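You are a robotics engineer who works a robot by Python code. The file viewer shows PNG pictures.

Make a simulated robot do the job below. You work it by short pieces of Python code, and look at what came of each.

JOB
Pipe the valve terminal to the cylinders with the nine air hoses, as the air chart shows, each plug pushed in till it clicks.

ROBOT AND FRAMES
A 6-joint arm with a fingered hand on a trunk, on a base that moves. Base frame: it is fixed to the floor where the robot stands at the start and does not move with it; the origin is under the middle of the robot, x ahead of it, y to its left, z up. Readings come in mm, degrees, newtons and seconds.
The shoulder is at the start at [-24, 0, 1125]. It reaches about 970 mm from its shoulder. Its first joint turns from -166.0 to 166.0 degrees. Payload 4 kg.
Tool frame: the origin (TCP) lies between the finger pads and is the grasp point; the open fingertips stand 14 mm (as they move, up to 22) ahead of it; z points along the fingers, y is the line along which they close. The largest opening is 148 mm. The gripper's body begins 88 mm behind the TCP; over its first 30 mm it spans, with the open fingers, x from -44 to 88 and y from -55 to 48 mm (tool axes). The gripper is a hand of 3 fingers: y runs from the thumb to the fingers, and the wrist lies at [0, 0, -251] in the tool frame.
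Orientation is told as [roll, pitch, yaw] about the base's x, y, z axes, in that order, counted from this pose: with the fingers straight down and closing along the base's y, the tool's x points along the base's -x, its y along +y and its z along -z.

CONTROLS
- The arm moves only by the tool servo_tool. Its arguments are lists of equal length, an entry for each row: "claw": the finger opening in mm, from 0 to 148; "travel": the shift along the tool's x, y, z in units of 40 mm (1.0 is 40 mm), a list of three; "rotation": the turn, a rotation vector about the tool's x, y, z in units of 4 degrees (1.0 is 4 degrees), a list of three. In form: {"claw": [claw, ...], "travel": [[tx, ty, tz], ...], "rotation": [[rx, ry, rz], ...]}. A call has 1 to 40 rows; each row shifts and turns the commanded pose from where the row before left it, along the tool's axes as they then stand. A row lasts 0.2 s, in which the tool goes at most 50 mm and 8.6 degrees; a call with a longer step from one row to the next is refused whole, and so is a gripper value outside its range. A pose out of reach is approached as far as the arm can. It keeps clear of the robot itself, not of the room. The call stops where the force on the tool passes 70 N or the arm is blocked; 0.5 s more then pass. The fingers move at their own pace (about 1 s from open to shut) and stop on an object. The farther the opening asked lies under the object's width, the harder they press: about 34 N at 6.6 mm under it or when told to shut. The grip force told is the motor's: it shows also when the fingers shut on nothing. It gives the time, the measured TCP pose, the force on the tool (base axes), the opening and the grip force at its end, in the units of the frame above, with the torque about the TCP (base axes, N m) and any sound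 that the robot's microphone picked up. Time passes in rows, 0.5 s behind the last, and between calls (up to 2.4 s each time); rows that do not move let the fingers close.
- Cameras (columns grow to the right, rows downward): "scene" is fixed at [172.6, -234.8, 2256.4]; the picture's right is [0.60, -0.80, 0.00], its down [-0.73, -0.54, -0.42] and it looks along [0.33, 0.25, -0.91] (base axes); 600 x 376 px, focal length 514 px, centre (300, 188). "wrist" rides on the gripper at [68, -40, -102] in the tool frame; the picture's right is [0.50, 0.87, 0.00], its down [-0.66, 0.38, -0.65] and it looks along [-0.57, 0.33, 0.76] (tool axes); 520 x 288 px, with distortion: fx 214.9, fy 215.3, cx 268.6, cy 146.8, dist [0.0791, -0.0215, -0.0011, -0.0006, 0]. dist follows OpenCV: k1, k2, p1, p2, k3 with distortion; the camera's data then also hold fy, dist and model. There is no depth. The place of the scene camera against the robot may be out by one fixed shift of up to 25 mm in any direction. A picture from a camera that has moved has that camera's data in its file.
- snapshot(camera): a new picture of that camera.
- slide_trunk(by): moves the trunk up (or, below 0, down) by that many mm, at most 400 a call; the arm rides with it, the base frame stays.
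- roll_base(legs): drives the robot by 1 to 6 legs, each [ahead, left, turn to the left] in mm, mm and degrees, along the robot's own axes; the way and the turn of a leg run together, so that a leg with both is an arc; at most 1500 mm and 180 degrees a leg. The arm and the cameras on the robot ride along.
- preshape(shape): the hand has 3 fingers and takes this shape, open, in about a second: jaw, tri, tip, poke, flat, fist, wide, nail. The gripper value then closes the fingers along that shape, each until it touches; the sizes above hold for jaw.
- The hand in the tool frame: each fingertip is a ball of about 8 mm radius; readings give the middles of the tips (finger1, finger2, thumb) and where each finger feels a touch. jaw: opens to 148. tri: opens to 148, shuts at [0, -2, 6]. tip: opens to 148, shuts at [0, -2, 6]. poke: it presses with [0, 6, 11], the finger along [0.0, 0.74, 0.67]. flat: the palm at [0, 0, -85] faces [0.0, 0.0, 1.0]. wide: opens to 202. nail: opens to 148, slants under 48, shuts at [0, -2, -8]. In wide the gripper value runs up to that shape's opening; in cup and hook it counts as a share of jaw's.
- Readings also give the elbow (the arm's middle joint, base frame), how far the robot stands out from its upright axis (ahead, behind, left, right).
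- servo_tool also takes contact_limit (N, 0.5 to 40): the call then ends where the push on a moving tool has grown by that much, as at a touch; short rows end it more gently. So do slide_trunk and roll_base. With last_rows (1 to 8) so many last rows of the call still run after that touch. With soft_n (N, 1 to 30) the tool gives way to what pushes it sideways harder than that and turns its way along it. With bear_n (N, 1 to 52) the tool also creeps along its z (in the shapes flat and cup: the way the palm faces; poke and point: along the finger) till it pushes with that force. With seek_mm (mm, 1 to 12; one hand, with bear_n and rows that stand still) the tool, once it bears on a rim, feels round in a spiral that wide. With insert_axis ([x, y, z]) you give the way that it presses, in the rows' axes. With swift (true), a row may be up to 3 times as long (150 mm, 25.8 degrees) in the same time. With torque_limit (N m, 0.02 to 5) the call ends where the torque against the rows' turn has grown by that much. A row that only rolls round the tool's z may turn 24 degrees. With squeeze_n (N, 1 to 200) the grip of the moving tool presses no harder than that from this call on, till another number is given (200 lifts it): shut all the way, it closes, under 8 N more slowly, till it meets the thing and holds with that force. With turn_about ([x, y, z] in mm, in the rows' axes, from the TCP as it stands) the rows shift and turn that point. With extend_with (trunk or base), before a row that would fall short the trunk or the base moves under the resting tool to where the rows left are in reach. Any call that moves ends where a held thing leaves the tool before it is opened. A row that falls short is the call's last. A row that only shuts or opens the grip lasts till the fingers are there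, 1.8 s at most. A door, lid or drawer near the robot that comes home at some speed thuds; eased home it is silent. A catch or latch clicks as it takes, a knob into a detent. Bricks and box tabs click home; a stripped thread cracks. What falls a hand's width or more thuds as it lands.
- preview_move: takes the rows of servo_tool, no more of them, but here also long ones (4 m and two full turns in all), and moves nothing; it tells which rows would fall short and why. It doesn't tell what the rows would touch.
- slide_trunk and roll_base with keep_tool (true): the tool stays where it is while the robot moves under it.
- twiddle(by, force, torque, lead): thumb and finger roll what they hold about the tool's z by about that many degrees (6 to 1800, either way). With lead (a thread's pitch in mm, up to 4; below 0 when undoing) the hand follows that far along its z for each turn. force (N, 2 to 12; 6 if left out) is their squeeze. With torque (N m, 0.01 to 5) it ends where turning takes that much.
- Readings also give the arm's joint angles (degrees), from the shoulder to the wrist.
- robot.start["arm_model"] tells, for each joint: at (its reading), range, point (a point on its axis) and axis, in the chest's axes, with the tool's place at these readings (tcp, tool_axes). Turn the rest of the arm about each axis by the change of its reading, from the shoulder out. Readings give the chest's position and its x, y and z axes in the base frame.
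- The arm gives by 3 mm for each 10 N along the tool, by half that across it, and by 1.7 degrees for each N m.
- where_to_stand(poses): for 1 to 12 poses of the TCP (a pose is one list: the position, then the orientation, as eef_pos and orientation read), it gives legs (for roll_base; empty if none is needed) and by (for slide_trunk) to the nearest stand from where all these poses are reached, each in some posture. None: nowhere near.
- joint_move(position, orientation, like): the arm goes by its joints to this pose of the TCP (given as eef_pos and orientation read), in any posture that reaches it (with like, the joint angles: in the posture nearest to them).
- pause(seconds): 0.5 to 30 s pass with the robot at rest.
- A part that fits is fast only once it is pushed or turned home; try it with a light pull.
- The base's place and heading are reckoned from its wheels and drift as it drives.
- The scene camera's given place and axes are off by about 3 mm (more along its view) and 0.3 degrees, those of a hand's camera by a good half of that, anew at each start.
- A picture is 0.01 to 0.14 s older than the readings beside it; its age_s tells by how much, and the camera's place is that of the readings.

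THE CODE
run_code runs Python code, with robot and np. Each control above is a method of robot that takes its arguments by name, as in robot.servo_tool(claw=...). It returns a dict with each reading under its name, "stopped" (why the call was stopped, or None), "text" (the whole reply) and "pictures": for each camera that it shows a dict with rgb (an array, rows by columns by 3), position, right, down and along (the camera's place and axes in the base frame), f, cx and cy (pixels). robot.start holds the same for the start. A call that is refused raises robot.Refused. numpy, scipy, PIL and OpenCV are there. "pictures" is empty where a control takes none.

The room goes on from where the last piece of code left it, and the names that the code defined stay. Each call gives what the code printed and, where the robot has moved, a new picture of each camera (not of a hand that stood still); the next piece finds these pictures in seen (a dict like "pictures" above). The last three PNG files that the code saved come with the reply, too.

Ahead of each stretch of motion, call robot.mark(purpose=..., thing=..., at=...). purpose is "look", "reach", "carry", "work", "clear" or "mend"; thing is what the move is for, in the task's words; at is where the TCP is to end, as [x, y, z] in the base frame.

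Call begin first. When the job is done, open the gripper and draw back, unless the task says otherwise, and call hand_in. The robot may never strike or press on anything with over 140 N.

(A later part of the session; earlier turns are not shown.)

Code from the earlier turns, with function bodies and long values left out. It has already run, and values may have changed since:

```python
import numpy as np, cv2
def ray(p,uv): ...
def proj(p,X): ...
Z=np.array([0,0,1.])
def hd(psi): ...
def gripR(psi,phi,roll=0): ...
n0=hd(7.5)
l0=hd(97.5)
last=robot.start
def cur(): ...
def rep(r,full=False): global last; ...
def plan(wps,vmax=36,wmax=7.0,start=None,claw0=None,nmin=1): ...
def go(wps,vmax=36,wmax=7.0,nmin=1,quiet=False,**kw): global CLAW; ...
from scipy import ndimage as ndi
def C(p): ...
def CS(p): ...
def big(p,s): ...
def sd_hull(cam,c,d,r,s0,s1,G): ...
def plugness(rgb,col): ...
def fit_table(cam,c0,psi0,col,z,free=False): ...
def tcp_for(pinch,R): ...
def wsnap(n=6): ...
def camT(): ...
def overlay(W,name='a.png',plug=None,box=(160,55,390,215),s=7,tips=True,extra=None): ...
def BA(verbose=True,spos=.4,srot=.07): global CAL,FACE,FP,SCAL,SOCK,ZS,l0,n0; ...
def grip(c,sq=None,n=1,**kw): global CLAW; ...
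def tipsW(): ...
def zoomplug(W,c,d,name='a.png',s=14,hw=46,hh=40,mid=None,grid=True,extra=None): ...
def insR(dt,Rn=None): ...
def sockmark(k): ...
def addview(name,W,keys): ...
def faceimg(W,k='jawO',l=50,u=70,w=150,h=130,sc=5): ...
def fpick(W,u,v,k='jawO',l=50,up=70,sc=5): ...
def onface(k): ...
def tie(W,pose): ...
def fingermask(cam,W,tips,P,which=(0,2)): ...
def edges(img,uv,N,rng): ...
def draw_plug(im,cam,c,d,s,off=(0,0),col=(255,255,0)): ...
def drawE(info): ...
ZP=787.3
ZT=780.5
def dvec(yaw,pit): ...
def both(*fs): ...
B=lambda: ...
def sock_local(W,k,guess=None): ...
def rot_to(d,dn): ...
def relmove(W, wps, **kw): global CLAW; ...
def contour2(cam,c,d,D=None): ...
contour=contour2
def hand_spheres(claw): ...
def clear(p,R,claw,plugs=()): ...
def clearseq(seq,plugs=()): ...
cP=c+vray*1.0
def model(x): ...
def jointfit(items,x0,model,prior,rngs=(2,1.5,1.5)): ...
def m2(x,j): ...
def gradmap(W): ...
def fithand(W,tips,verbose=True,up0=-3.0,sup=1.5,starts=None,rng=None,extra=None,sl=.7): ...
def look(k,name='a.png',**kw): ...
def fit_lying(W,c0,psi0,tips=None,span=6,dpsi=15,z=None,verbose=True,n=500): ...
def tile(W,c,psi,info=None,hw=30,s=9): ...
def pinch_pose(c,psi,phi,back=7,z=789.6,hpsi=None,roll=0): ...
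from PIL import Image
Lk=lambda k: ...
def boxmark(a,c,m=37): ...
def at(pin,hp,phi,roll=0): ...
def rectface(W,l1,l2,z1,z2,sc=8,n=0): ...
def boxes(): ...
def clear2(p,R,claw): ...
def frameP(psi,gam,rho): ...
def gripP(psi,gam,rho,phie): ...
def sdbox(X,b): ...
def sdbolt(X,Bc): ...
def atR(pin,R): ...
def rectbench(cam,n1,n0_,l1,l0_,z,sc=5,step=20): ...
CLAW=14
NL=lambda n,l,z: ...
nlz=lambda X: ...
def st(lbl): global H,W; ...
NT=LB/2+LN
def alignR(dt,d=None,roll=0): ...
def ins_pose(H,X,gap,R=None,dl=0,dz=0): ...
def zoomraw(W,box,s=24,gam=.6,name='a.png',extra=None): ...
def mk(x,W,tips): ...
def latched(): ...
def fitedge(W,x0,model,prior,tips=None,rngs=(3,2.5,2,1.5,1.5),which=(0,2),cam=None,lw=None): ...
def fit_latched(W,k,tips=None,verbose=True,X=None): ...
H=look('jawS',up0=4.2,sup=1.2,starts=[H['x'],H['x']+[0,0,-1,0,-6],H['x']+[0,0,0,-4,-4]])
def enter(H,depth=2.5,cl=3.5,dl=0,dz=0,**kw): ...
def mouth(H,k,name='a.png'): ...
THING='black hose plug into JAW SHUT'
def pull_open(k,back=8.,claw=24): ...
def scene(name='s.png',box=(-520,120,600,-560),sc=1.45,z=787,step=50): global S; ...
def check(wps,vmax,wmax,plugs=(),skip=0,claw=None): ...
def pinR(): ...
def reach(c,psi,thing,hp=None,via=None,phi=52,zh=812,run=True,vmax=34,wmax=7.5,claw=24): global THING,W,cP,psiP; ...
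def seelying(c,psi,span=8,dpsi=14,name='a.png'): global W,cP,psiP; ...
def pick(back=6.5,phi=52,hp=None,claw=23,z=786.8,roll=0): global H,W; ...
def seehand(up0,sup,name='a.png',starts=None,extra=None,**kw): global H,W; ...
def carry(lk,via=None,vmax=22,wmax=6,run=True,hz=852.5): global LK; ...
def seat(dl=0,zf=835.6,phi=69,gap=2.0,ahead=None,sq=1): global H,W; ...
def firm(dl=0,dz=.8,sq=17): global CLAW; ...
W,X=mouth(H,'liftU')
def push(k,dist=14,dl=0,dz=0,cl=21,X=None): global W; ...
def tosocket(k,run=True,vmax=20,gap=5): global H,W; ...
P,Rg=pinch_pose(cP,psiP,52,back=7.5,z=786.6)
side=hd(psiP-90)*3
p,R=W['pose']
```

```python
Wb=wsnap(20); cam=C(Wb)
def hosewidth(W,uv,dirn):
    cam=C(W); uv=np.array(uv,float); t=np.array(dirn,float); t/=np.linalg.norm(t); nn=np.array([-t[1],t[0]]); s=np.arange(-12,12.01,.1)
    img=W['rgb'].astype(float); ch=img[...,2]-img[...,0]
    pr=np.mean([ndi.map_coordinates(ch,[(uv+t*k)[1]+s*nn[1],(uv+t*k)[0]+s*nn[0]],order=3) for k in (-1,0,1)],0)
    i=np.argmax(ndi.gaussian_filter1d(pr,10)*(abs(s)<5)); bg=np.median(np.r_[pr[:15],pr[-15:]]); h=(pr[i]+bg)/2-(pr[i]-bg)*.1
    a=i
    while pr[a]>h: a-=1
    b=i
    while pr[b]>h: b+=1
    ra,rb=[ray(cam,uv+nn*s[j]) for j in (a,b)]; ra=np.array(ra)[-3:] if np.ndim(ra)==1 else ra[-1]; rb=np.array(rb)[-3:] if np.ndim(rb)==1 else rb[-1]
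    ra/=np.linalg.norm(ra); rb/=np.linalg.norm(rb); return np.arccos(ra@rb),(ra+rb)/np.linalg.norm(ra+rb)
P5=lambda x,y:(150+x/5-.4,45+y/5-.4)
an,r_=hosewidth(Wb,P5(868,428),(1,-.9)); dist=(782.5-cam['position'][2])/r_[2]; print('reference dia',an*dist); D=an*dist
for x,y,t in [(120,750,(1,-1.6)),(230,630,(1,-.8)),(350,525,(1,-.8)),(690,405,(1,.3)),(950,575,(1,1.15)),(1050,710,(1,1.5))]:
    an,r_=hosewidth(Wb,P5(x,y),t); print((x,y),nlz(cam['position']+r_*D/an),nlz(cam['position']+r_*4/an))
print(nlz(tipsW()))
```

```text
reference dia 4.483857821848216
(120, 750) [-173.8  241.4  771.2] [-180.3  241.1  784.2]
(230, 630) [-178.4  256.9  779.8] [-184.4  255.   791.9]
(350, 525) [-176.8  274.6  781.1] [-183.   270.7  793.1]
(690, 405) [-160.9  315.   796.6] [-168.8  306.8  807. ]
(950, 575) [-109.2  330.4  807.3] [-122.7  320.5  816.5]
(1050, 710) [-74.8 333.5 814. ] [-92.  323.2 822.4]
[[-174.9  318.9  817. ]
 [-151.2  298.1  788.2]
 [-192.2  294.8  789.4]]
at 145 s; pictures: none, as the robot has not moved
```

```python
Rg=gripR(psiP,52)
def f2at(X,claw,R=None):
    R=Rg if R is None else R; r=claw/2+8; return (NL(*X)-R@np.array([-.866*r,.5*r,6]),R,claw)
wps=[f2at((-151,297,812),36),f2at((-168,301,822),50),f2at((-187,304,815),58),f2at((-185,304,804.5),58),f2at((-164,303,803.3),58),f2at((-151,299,793),58),f2at((-134,296,791.5),58)]
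seq,st_=plan(wps,vmax=11,wmax=4); print(clearseq(seq,[(cP,hd(psiP))]),len(seq))
robot.mark(purpose='mend',thing='sweep the blue hose off the black plug',at=[float(x) for x in wps[-1][0]])
go(wps,vmax=11,wmax=4)
seelying(cP,psiP,span=4,dpsi=8); print(nlz(tipsW()))
```

```text
{'table': (2.4, 'th0', 14), 'box': (98.9, 'f23', 14), 'p0': (2.0, 'f20', 9)} 15
t 148.4 p [673.6, 391.0, 809.3] o [32.6, 43.0, -35.8] F [-0.4, 0.0, 0.0] w 57.6 ff 0.0 tips [[31.8, 18.7, 6.3], [-32.1, 18.9, 6.4], [-0.3, -36.4, 5.5]] q [ -14.   54.    0.   98. -105.  -53.   87.] stop None ["joints allow a turn about the tool's z of: [80.0, -260.0]"]
  err [-1.  -0.7 -0.5] [-0.  -0.  -0.1] rows 15
lying [657.1 393.9 103.2] sd [0.  0.1 0.3] score 60.7 from face 183.5
nlz [-183.5  305.1  787.3] diff to guess [-6.5 -1.   0. ] 2.1
[[-169.   327.8  834.5]
 [-134.8  295.9  790.9]
 [-198.4  291.1  791.4]]
at 148 s; pictures: scene, wrist, a.png
```

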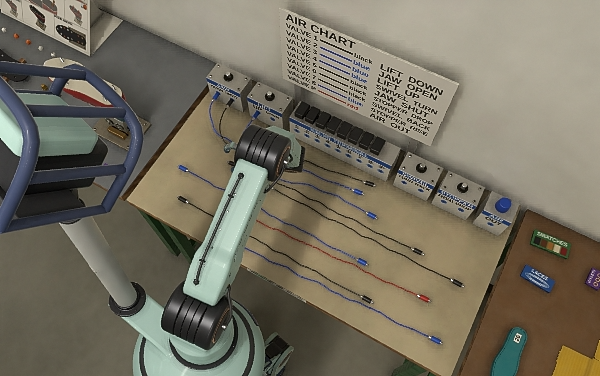

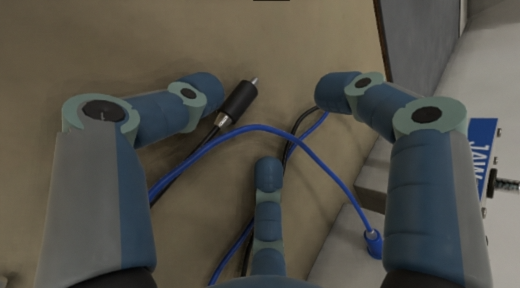

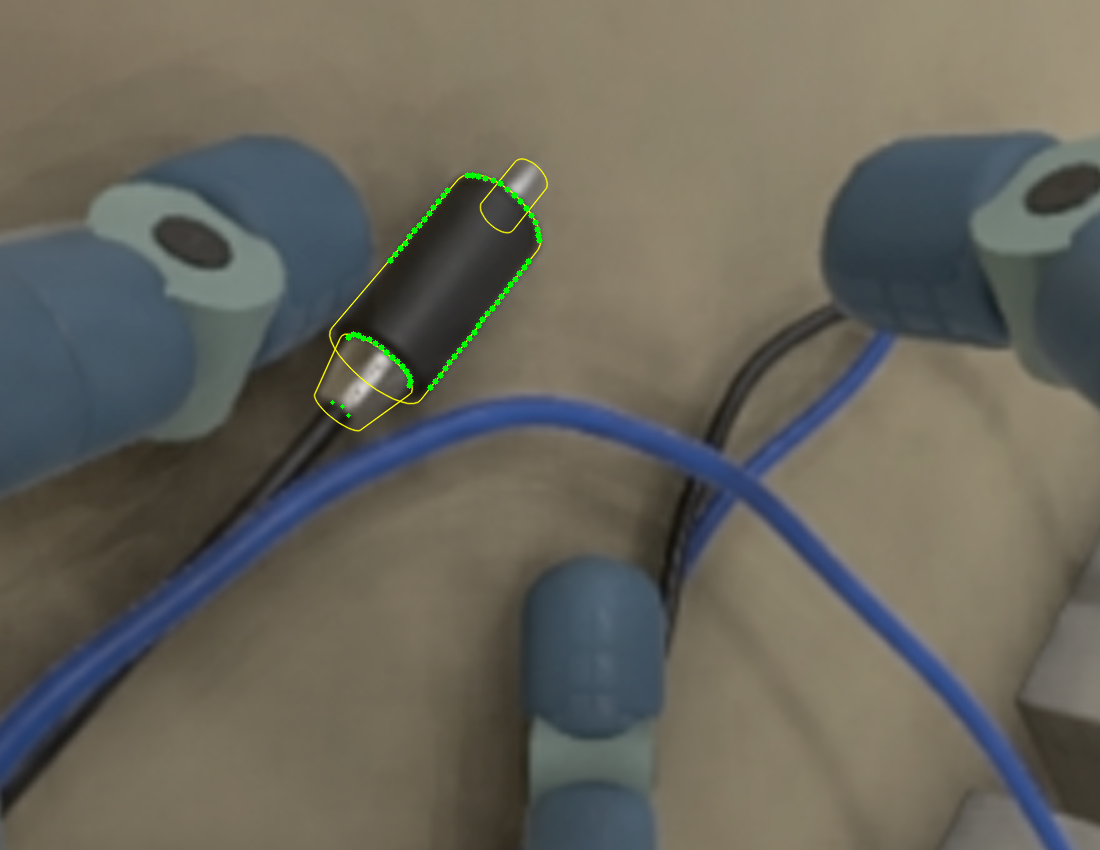

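```python
Rg=gripR(psiP,52)
wps=[f2at((-136,295,812),50),f2at((-146,303,823),36),f2at((-166,316,816),26),f2at((-167,316,796),26),f2at((-169,315,791),26),f2at((-184,309,790.5),26)]
seq,st_=plan(wps,vmax=11,wmax=4); print(clearseq(seq[:-3],[(cP,hd(psiP))]),len(seq))
robot.mark(purpose='reach',thing=THING,at=[float(x) for x in wps[-1][0]])
go(wps,vmax=11,wmax=4)
seelying(cP-n0*14,psiP+3,span=7,dpsi=16); print(nlz(tipsW()))
```

```text
{'table': (5.2, 'th0', 7), 'box': (97.0, 'f23', 1), 'p0': (2.2, 'th0', 0)} 11
t 150.9 p [640.4, 395.2, 801.5] o [32.7, 43.0, -33.7] F [0.4, 0.1, -0.1] w 25.9 ff 0.1 tips [[18.3, 10.0, 6.3], [-18.3, 11.2, 6.2], [-0.5, -19.7, 5.6]] q [ -15.   53.    0.  103. -102.  -52.   81.] stop None ["joints allow a turn about the tool's z of: [90.0, -250.0]"]
  err [ 2.4 -0.  -1. ] [ 0.  -0.1 -0.1] rows 11
lying [646.7 389.9 109. ] sd [0.  0.1 0.3] score 62.7 from face 194.4
nlz [-194.4  302.5  787.3] diff to guess [ 3.2 -2.7  0. ] 2.8
[[-202.1  326.2  814.1]
 [-181.   309.   789.6]
 [-216.4  305.   789.9]]
at 151 s; pictures: scene, wrist, a.png
```

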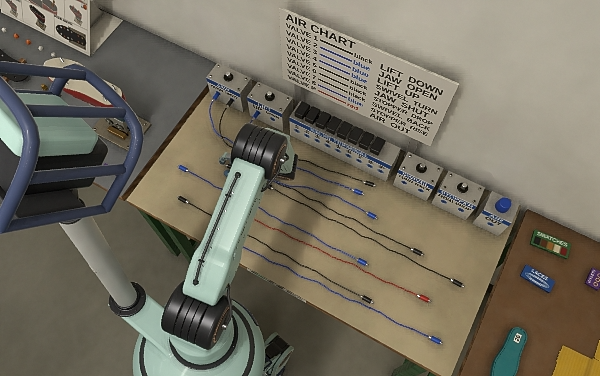

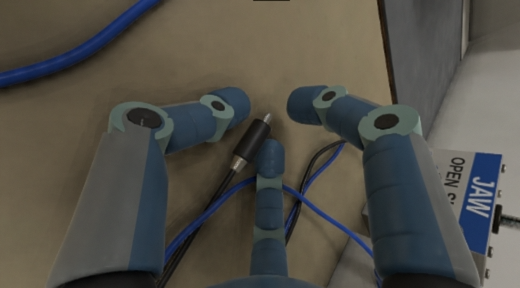

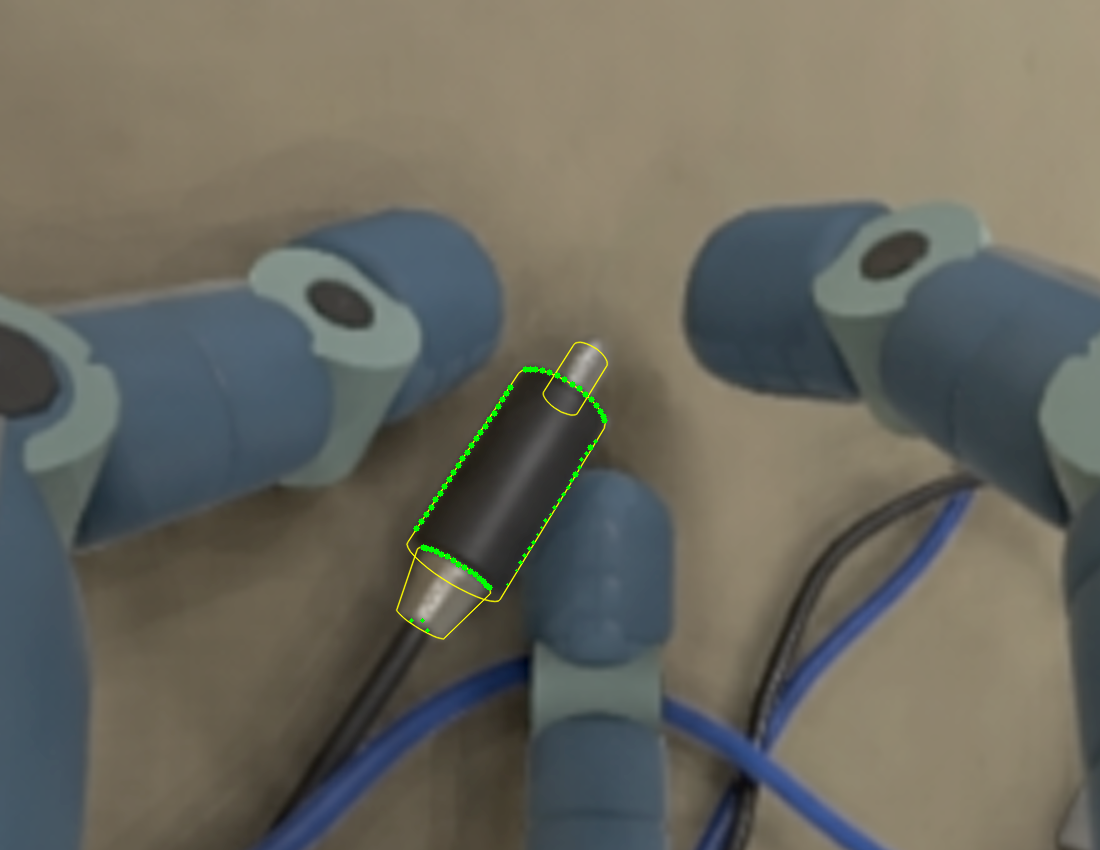

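```python
P,Rg=pinch_pose(cP,psiP,52,back=7.5,z=786.4,hpsi=107)
robot.mark(purpose='reach',thing=THING,at=[float(x) for x in P])
relmove(W,[(P+Z*4.5,Rg,24),(P,Rg,24)],vmax=5,wmax=4)
grip(14,4); seehand(-2.4,1.2)
```

```text
t 152.6 p [647.3, 383.3, 799.8] o [32.3, 43.1, -29.9] F [-1.5, -1.8, 8.8] w 22.9 ff 0.0 tips [[17.5, 10.2, 5.0], [-16.5, 9.2, 6.1], [-0.6, -17.7, 5.0]] q [ -13.   55.    0.   98. -110.  -54.   85.] stop None ['touch: [-, -, [-5.1, -18.8, 14.5]]', "joints allow a turn about the tool's z of: [80.0, -250.0]"]
t 153.1 p [649.1, 383.7, 798.2] o [32.3, 43.1, -29.9] F [-0.1, 0.3, 2.9] w 20.4 ff 3.8 tips [[12.1, 5.7, 4.6], [-12.2, 9.0, 5.3], [0.1, -15.1, 5.0]] q [ -13.   55.    0.   98. -109.  -54.   85.] stop None ['mean force: [-0.65, -0.51, 6.2]', 'touch: [-, [-9.7, 3.3, 5.7], [-4.0, -11.8, 9.2]]', "joints allow a turn about the tool's z of: [80.0, -250.0]"]
hand fit [ahead,left,up,yaw,pitch] [ 7.8 -0.1 -2.7  0.8  4.8] sd [0.4 0.5 0.7 0.7 0.8] score 35.1
  plug [-193.9  303.7  787.4] yaw,pitch [100.5   1.7] nose [-197.8  324.7  788. ] pair  [-179.2  298.8  790.1] [-205.6  293.2  789.3]
crop off (220, 73) scale 7
at 153 s; pictures: scene, wrist, a.png
```

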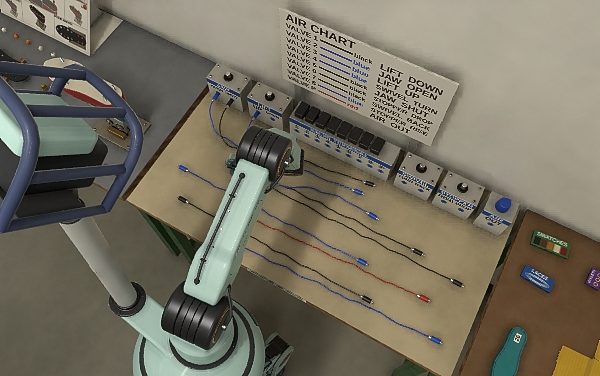

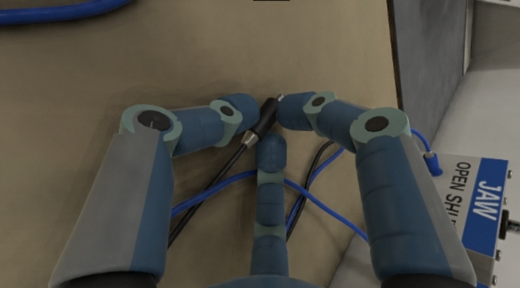

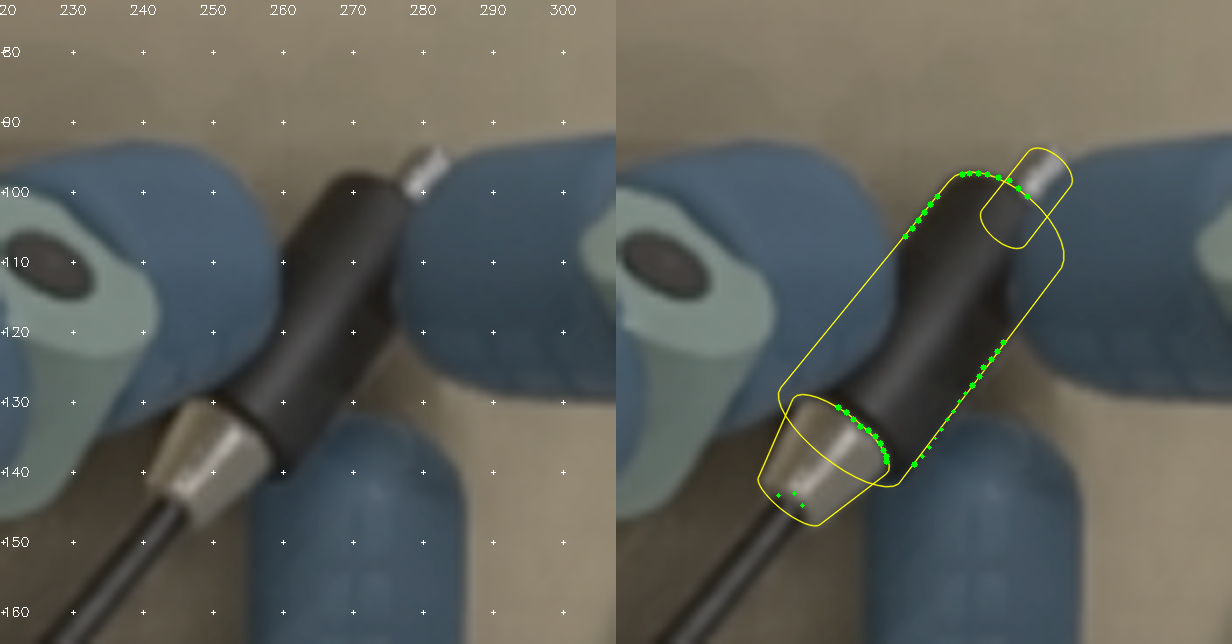

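```python
carry('liftU',via=[atR(NL(-190,316,822),gripR(92,53)),atR(NL(-145,330,848),gripR(56,56)),atR(NL(-72,324,856),gripR(20,60))],vmax=20)
```

```text
path rows 19 ikerr 0.0 j5max -47 dq 9 q end [-41.  52. 104.  41. -50.  42.] box (16.3, 'f10', 18) table (10.4, 'f20', 0) plugs (11.9, 'f20', 18) OK
t 157.4 p [798.0, 427.1, 858.9] o [43.5, 50.1, -120.9] F [0.4, 0.0, 1.2] w 14.6 ff 2.3 tips [[9.7, 5.8, 3.9], [-10.5, 8.7, 4.8], [-0.2, -14.8, 5.5]] q [-40.  52.   0. 104.  41. -51.  42.] stop None ['touch: [-, [-9.9, 2.2, 7.2], [-3.4, -9.9, 7.8]]', "joints allow a turn about the tool's z of: [130.0, -210.0]"]
  err [-2.5  0.4 -2.3] [ 0.1 -0.3  0. ] rows 19
hand fit [ahead,left,up,yaw,pitch] [ 7.7  0.8 -2.6  5.2  5.7] sd [0.5 0.7 1.  1.2 1.2] score 26.8
  plug [-29.7 321.2 850.8] yaw,pitch [ 5.8 13. ] nose [ -9.1 323.3 855.6] pair  [-37.3 307.  852.5] [-38.3 332.5 849.7]
crop off (219, 71) scale 7
at 157 s; pictures: scene, wrist, a.png
```

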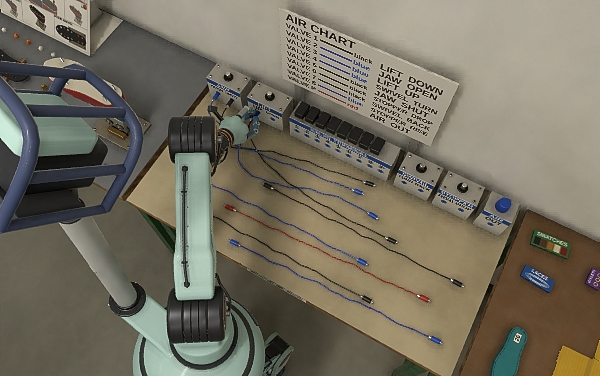

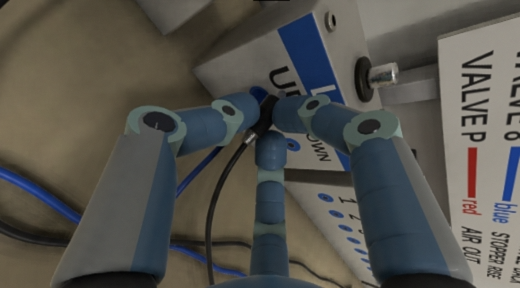

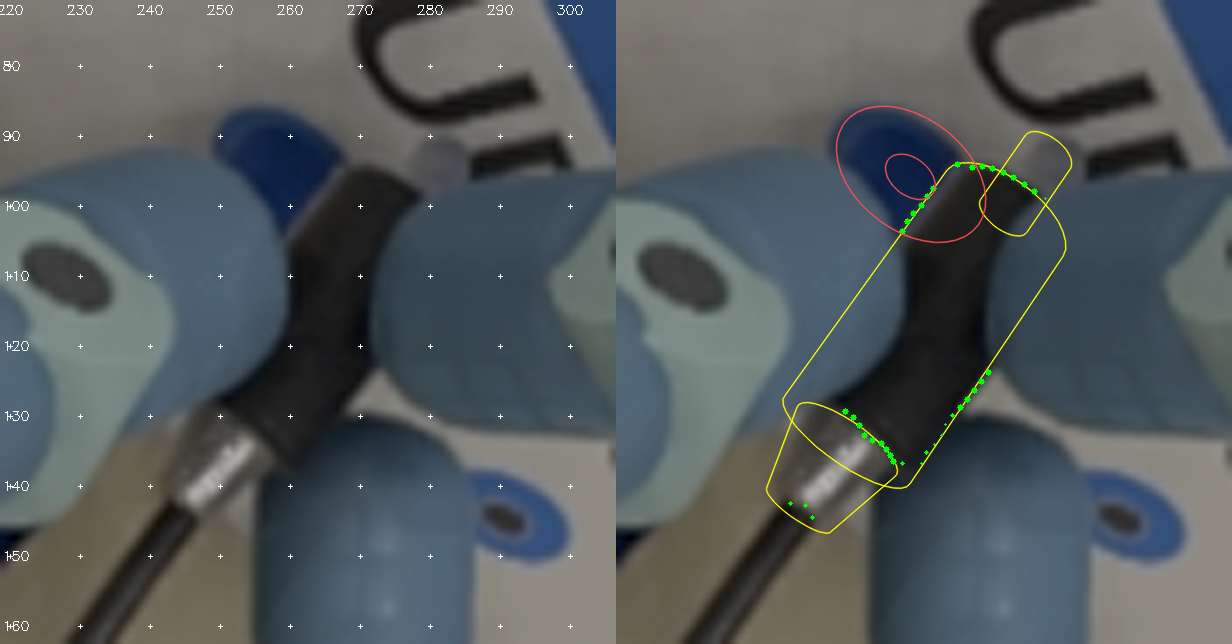

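```python
seat(dl=1.0,ahead=8.3,phi=71,zf=836)
if H['x'][2]>3: firm()
```

```text
t 159.1 p [804.5, 428.3, 845.5] o [55.2, 54.7, -114.4] F [-0.2, -0.2, 2.3] w 16.9 ff 1.0 tips [[12.8, 8.3, 5.3], [-11.9, 9.6, 5.8], [0.7, -15.1, 4.0]] q [-42.  59.   0. 101.  41. -62.  46.] stop None ['touch: [[9.8, 4.7, 11.3], [-8.3, 2.9, 3.9], [-1.8, -8.6, 4.8]]', "joints allow a turn about the tool's z of: [120.0, -210.0]"]
hand fit [ahead,left,up,yaw,pitch] [ 5.   3.7  6.1  3.3 -0.3] sd [0.9 0.8 1.  1.  0.9] score 22.1
  plug [-27.5 322.4 844.9] yaw,pitch [ 1.2 15.4] nose [ -7.  322.8 850.6] pair  [-29.8 305.6 838.4] [-30.9 333.4 837.6]
crop off (224, 72) scale 7
t 159.9 p [804.8, 428.3, 845.5] o [55.2, 54.7, -114.3] F [0.1, 0.8, 2.1] w 15.6 ff 11.4 tips [[9.9, 6.3, 4.5], [-10.5, 8.9, 3.8], [0.3, -13.9, 4.5]] q [-42.  59.   0. 101.  41. -62.  46.] stop None ['touch: [[6.2, 2.7, 9.4], [-7.1, 2.4, 4.1], [-0.3, -8.7, 4.4]]', "joints allow a turn about the tool's z of: [120.0, -210.0]"]
hand fit [ahead,left,up,yaw,pitch] [ 7.2  0.3  1.4 14.1  2.1] sd [0.7 0.7 0.8 1.1 1.2] score 21.2
  plug [-24.7 320.5 842. ] yaw,pitch [12.6 17.3] nose [ -4.9 324.9 848.3] pair  [-31.  307.  839.9] [-30.1 332.1 837.7]
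crop off (223, 72) scale 7
at 160 s; pictures: scene, wrist, a.png, b.png
```

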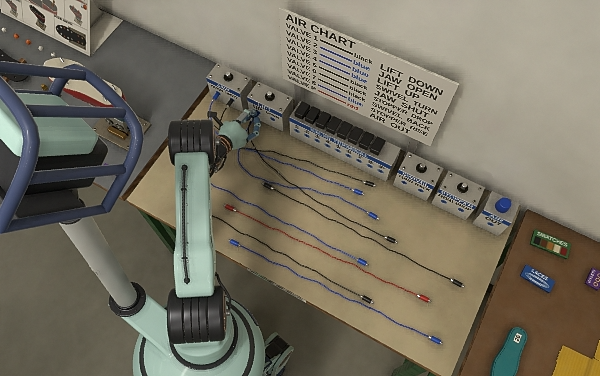

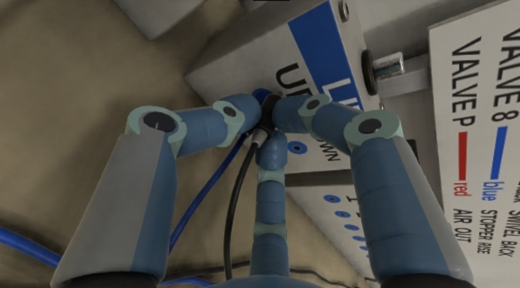

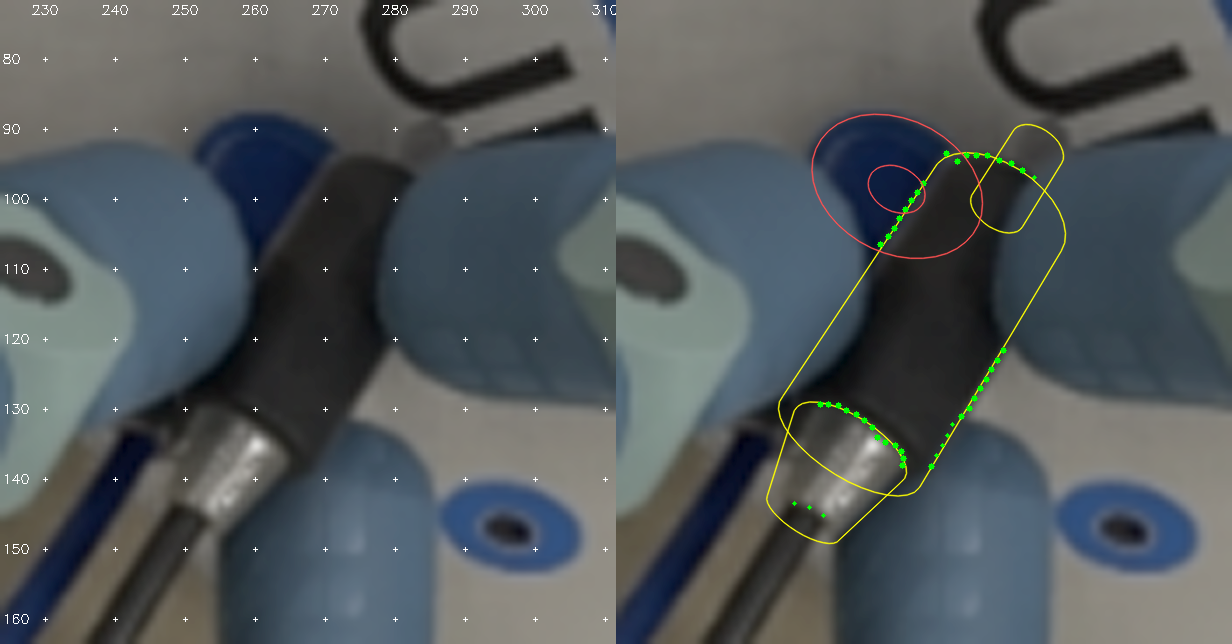

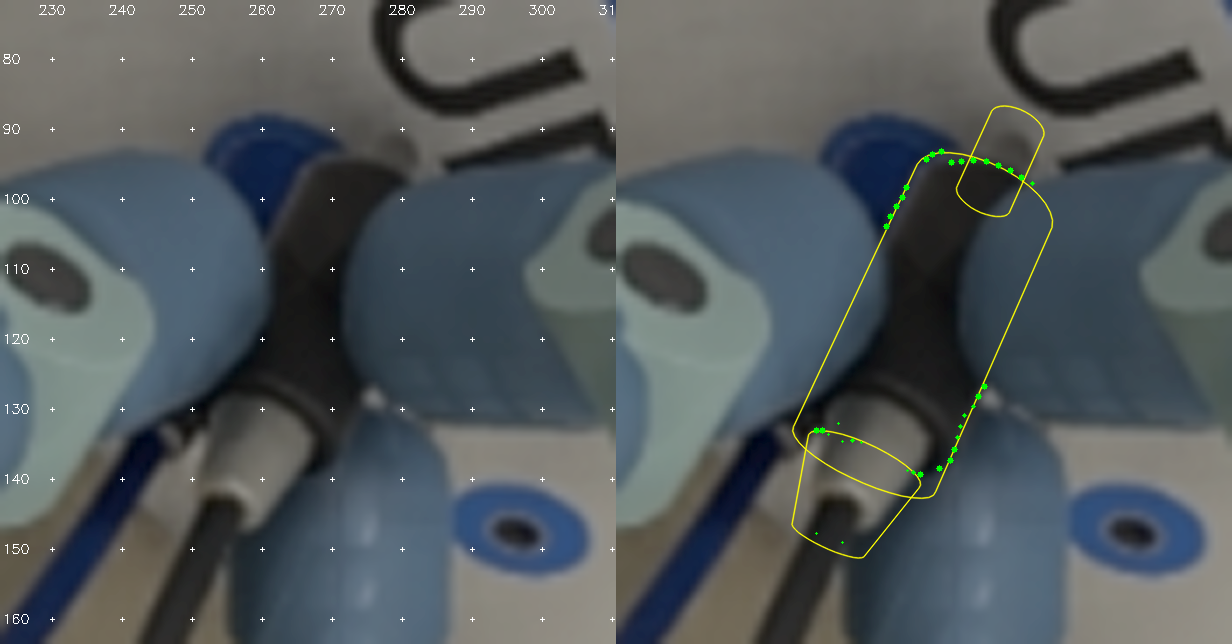

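```python
TRI=[np.array([a,0,u,y,pt]) for a in (6,7.5,9) for u,pt in ((3,-6),(4.3,-11),(3,-14)) for y in (0,6)]
def best_starts(W,tips,cands,n=5):
    g=gradmap(W); cam=C(W); out=[]
    for i,x in enumerate(cands):
        h=mk(x,W,tips); uv,N,L,P=contour(cam,h['c'],h['d']); w=fingermask(cam,W,tips,P)
        ui=np.clip(np.round(uv).astype(int),0,[519,287]); G=np.sqrt(sum((gx[ui[:,1],ui[:,0]]*N[:,0]+gy[ui[:,1],ui[:,0]]*N[:,1])**2 for gx,gy in g))
        out.append(((np.minimum(G,10)*w).sum(),i))
    return [cands[i] for _,i in sorted(out,reverse=True)[:n]]
def fittri(W,x0=None,up0=3.8,sup=1.3):
    rs=np.random.RandomState(0); c=[rs.uniform([4,-.7,1.5,-6,-20],[11,.7,6,11,0]) for i in range(900)]
    st=best_starts(W,last['fingertips'],c,6)+([x0] if x0 is not None else [])+[np.array([7.8,0,4,5,-10.])]
    return fithand(W,last['fingertips'],up0=up0,sup=sup,starts=st,sl=.5)
H=fittri(W); zoomplug(W,H['c'],H['d'],'b.png',s=7,hw=44,hh=46,extra=drawE(H['info']))
def firm(dl=0,dz=.8,sq=17):
    global CLAW,W,H
    p,R=cur(); t=R.T@(l0*dl+Z*dz)/40
    rep(robot.servo_tool(claw=[0,0],travel=[[float(x) for x in t],[0,0,0]],rotation=[[0,0,0]]*2,squeeze_n=sq)); CLAW=0
    W=wsnap(8); H=fittri(W); zoomplug(W,H['c'],H['d'],'b.png',s=7,hw=44,hh=46,extra=drawE(H['info']))
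def look(k,name='a.png',x0=None,**kw):
    W=wsnap(10); H=fittri(W,x0); X,n,inf=sock_local(W,k); H['X']=X; SOCK['_']=X
    zoomplug(W,H['c'],H['d'],name,s=9,hw=38,hh=44,mid=proj(C(W),H['c']+H['d']*6),extra=both(sockmark('_'),drawE(H['info']),drawE(inf))); del SOCK['_']
    H['rel']=(H['c']+H['d']*NT-X)@B(); db=H['d']@B()
    print('socket local off',(X-SOCK[k])@B(),n,'| nose - socket',H['rel'],'yaw,pitch',np.degrees([np.arctan2(db[1],db[0]),np.arcsin(db[2])]))
    return H
def tosocket(k,run=True,vmax=20,gap=5):
    global H,W
    p,R=W['pose']; Pf,Rf=ins_pose(H,SOCK[k],gap); dlt=(Pf-p)@l0; s=np.sign(dlt)
    top=max(p[2]+11,Pf[2]+22)
    a=p-n0*4; a[2]=p[2]+10; b=Pf-l0*s*min(18,abs(dlt)*.3)-n0*1.5; b[2]=top-1
    wps=[(a,R),(b,Rf),(Pf+Z*5,Rf),(Pf,Rf)]
    ok=check(wps,vmax,6,latched(),skip=1,claw=11)
    if not(ok and run): return ok
    robot.mark(purpose='carry',thing=THING,at=[float(x) for x in Pf])
    go(wps,vmax=vmax,wmax=6); H=look(k,x0=H['x']); W=H['W']; return True
if 2<H['x'][2]<6 and -18<H['x'][4]<-3: tosocket('liftD')
```

```text
hand fit [ahead,left,up,yaw,pitch] [ 7.8  1.6  2.6  4.7 -9.7] sd [1.3 1.  1.1 1.  0.8] score 23.3
crop off (223, 71) scale 7
path rows 6 ikerr 0.0 j5max -56 dq 3 q end [-37.  56. 106.  39. -57.  47.] box (15.7, 'f10', 3) table (36.3, 'th1', 4) plugs (3.8, 'th0', 0) OK
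t 161.4 p [808.7, 369.9, 834.1] o [46.3, 51.6, -124.0] F [0.7, -0.3, -0.3] w 15.2 ff 11.6 tips [[9.0, 5.8, 3.6], [-9.7, 7.3, 4.4], [0.3, -13.9, 4.5]] q [-37.  56.   0. 106.  39. -57.  48.] stop None ['touch: [[6.2, 2.7, 8.0], [-7.7, 2.7, 4.3], [-0.9, -8.8, 5.5]]', "joints allow a turn about the tool's z of: [120.0, -220.0]"]
  err [-0.7 -1.4 -0.2] [ 0.2  0.2 -0.1] rows 6
hand fit [ahead,left,up,yaw,pitch] [ 8.2  0.1  1.8  2.4 -9. ] sd [0.6 0.5 0.6 0.6 0.5] score 28.5
crop off (232, 66) scale 9
socket local off [ 1.6 -0.4 -0.5] 44 | nose - socket [-7.1 -2.8 -0.8] yaw,pitch [-2.3  0.5]
at 161 s; pictures: scene, wrist, b.png, a.png
```

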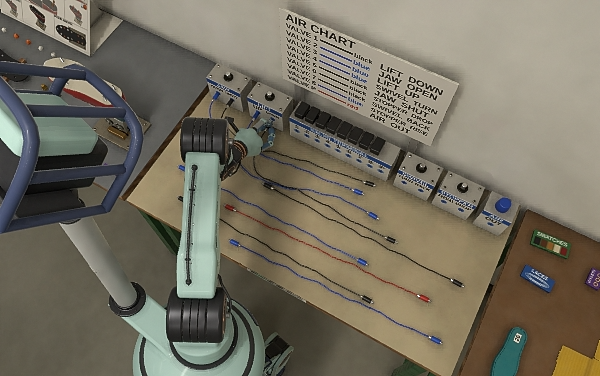

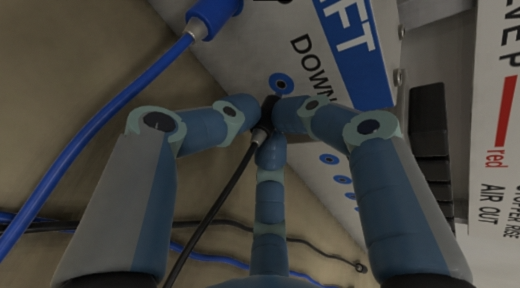

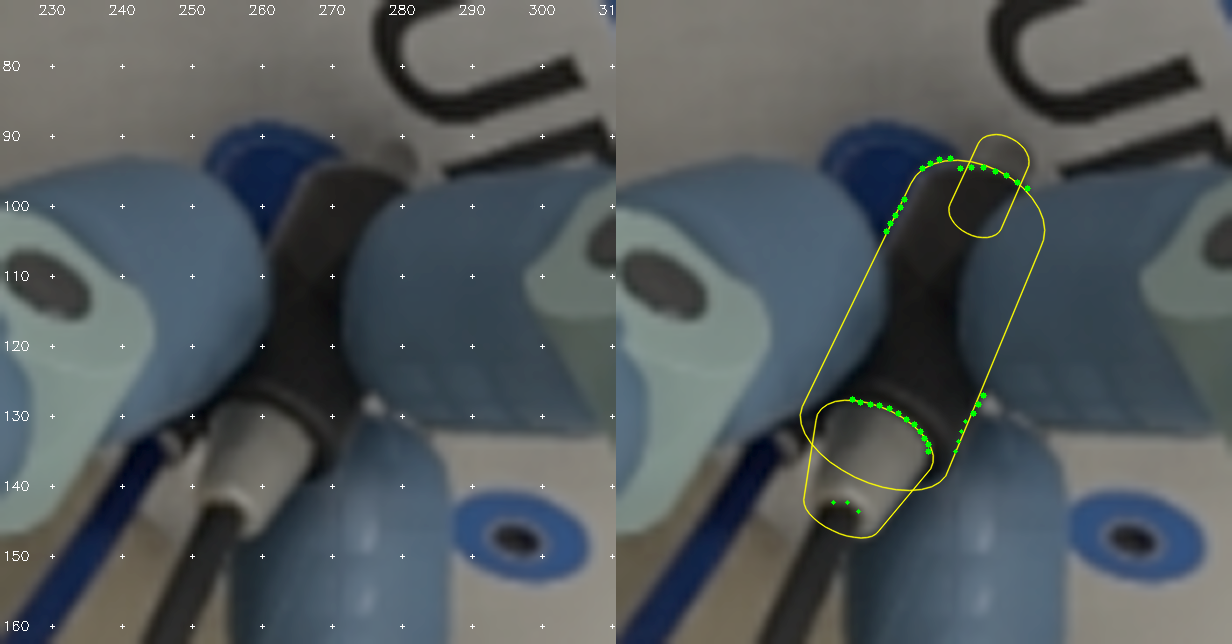

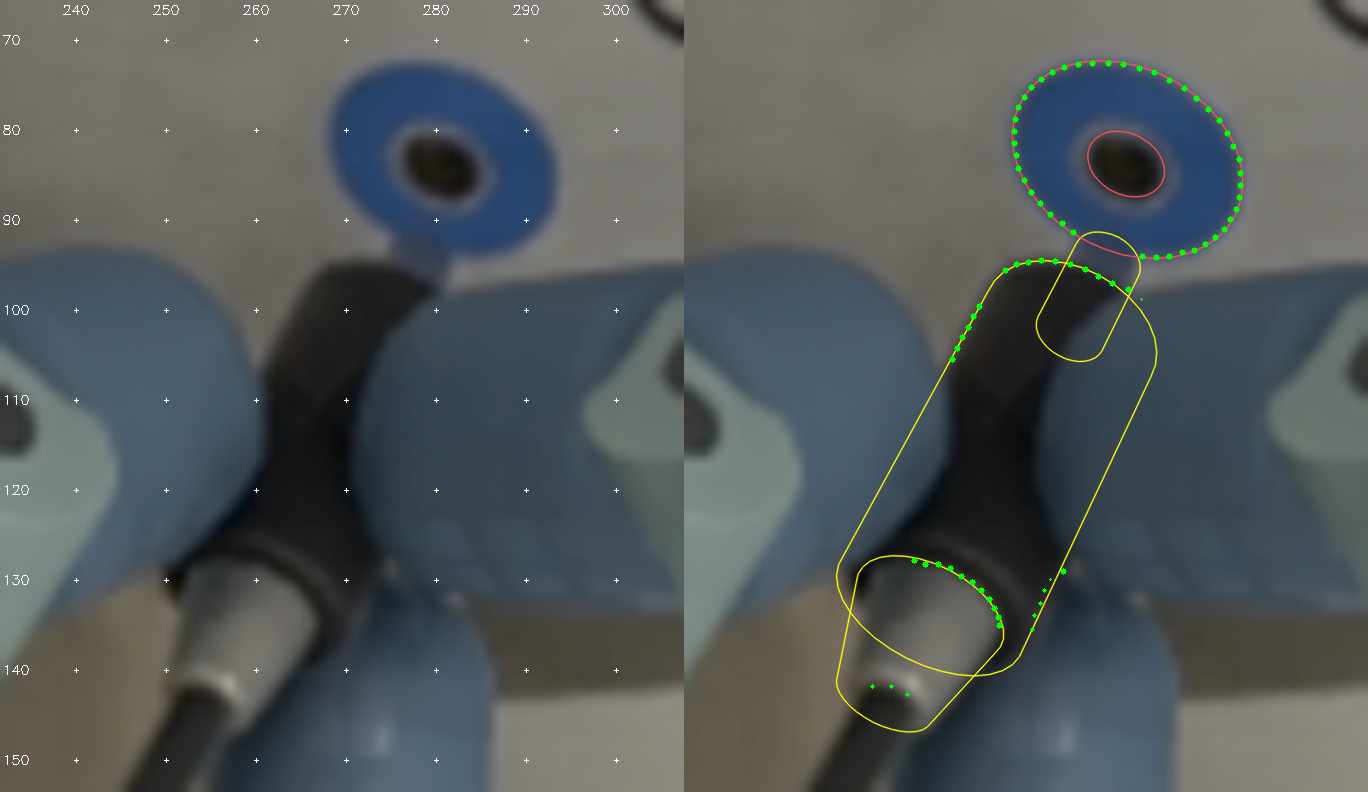

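```python
enter(H); W,X=mouth(H,'liftD')
```

```text
t 163.3 p [814.9, 374.2, 835.0] o [46.2, 51.2, -121.7] F [-1.1, -0.3, 0.5] w 15.1 ff 15.8 tips [[9.0, 5.2, 3.9], [-10.1, 6.1, 3.8], [0.3, -13.9, 4.5]] q [-36.  55.   0. 106.  36. -56.  47.] stop stopped in row 6: the force on the tool changed by as much as was asked; the commanded pose now lies on the row's line, as far along as the tool got ['touch: [[4.8, 2.7, 8.9], [-7.5, 1.5, 3.3], [-1.1, -10.7, 5.3]]', "joints allow a turn about the tool's z of: [120.0, -220.0]", "stopped in row 6: the force on the tool changed by as much as was asked; the commanded pose now lies on the row's line, as far along as the tool got"]
nose-socket (grip assumed unchanged) [0.6 0.9 1.1] 24
at 163 s; pictures: scene, wrist, a.png
```

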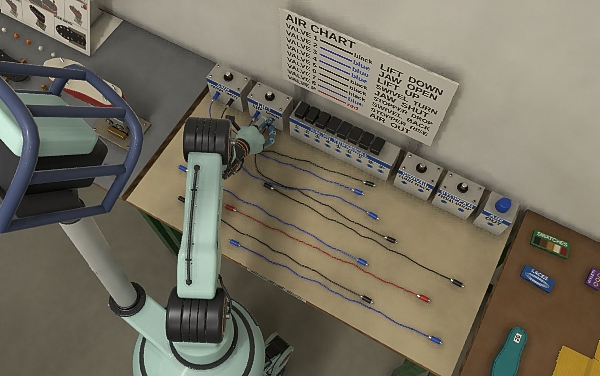

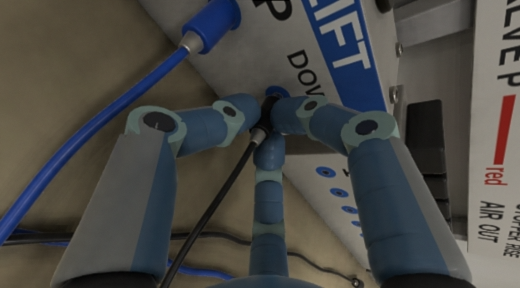

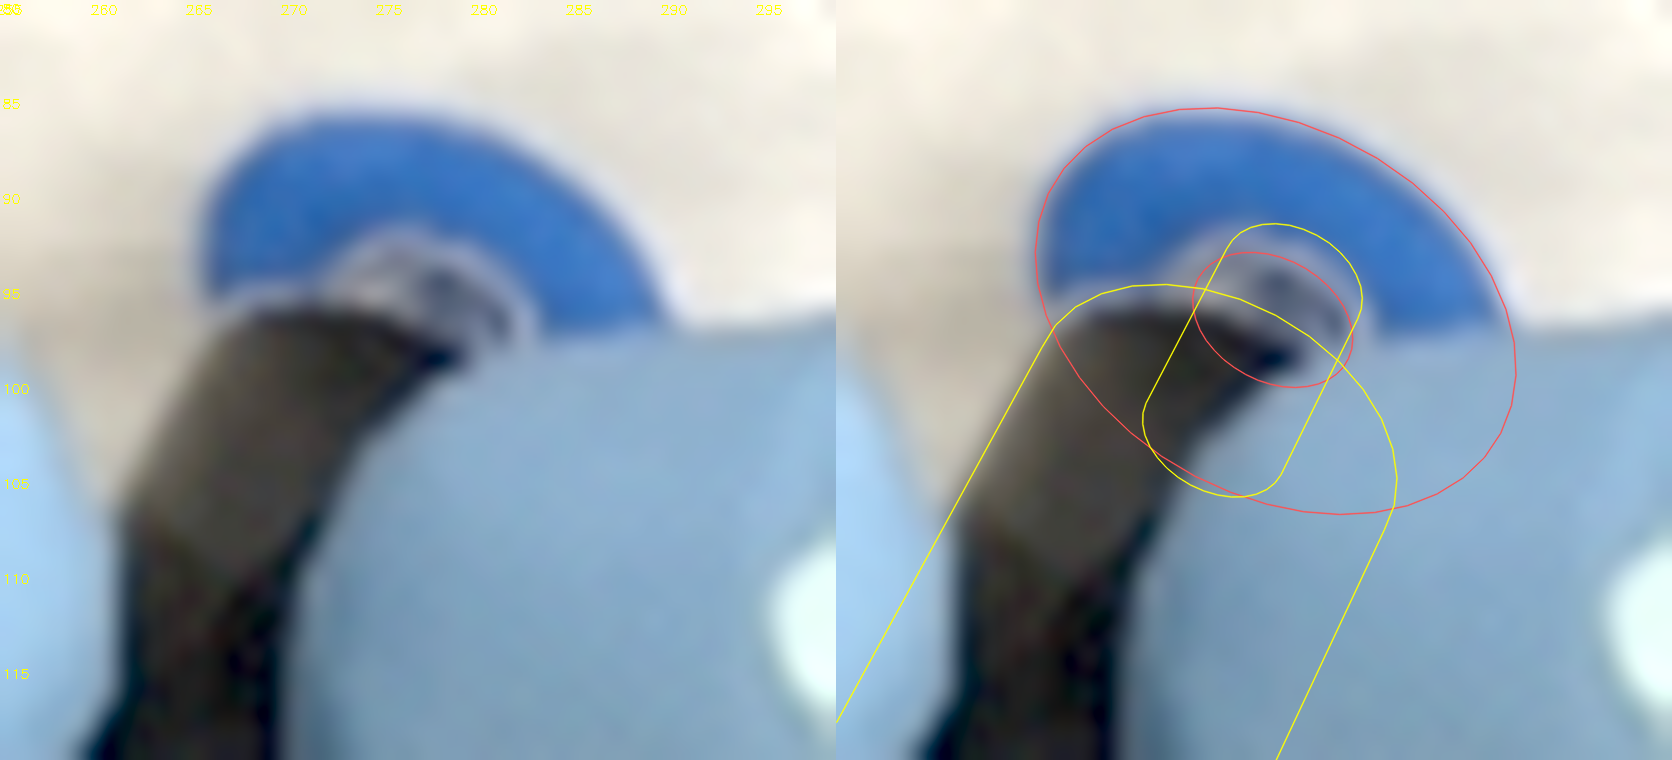

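```python
if push('liftD',X=X,dl=-.5,dz=-.4): scene()
```

```text
t 165.2 p [823.3, 375.5, 835.3] o [46.2, 51.1, -121.7] F [-11.9, -1.1, 3.1] w 15.8 ff 16.9 tips [[9.0, 4.7, 2.3], [-10.1, 6.1, 3.8], [0.3, -13.9, 4.5]] q [-35.  56.   0. 104.  36. -54.  47.] stop None ['touch: [[6.3, 3.1, 8.9], [-6.7, 1.7, 3.2], [-0.7, -10.2, 4.1]]', "joints allow a turn about the tool's z of: [120.0, -220.0]", 'heard: snap']
advanced [8.5 0.2 0.3] snap True
t 166.7 p [821.4, 374.2, 834.6] o [46.2, 51.3, -121.6] F [3.5, 0.2, -0.1] w 15.6 ff 17.0 tips [[10.0, 6.3, 4.9], [-9.5, 7.3, 3.4], [0.3, -13.9, 4.5]] q [-35.  56.   0. 104.  36. -55.  47.] stop None ['touch: [[6.4, 2.3, 7.7], [-6.1, 3.3, 3.3], [-0.6, -9.3, 3.8]]', "joints allow a turn about the tool's z of: [120.0, -220.0]"]
pull 3.5 N, moved -2.1
t 168.0 p [821.0, 374.2, 834.6] o [46.1, 51.1, -121.7] F [0.0, 0.2, 0.6] w 23.0 ff 0.1 tips [[15.5, 9.0, 5.8], [-15.9, 10.0, 6.2], [-0.3, -20.1, 6.7]] q [-35.  55.   0. 105.  36. -55.  47.] stop None ['mean force: [1.49, 0.23, 0.5]', "joints allow a turn about the tool's z of: [120.0, -220.0]"]
at 168 s; pictures: scene, wrist, s.png
```

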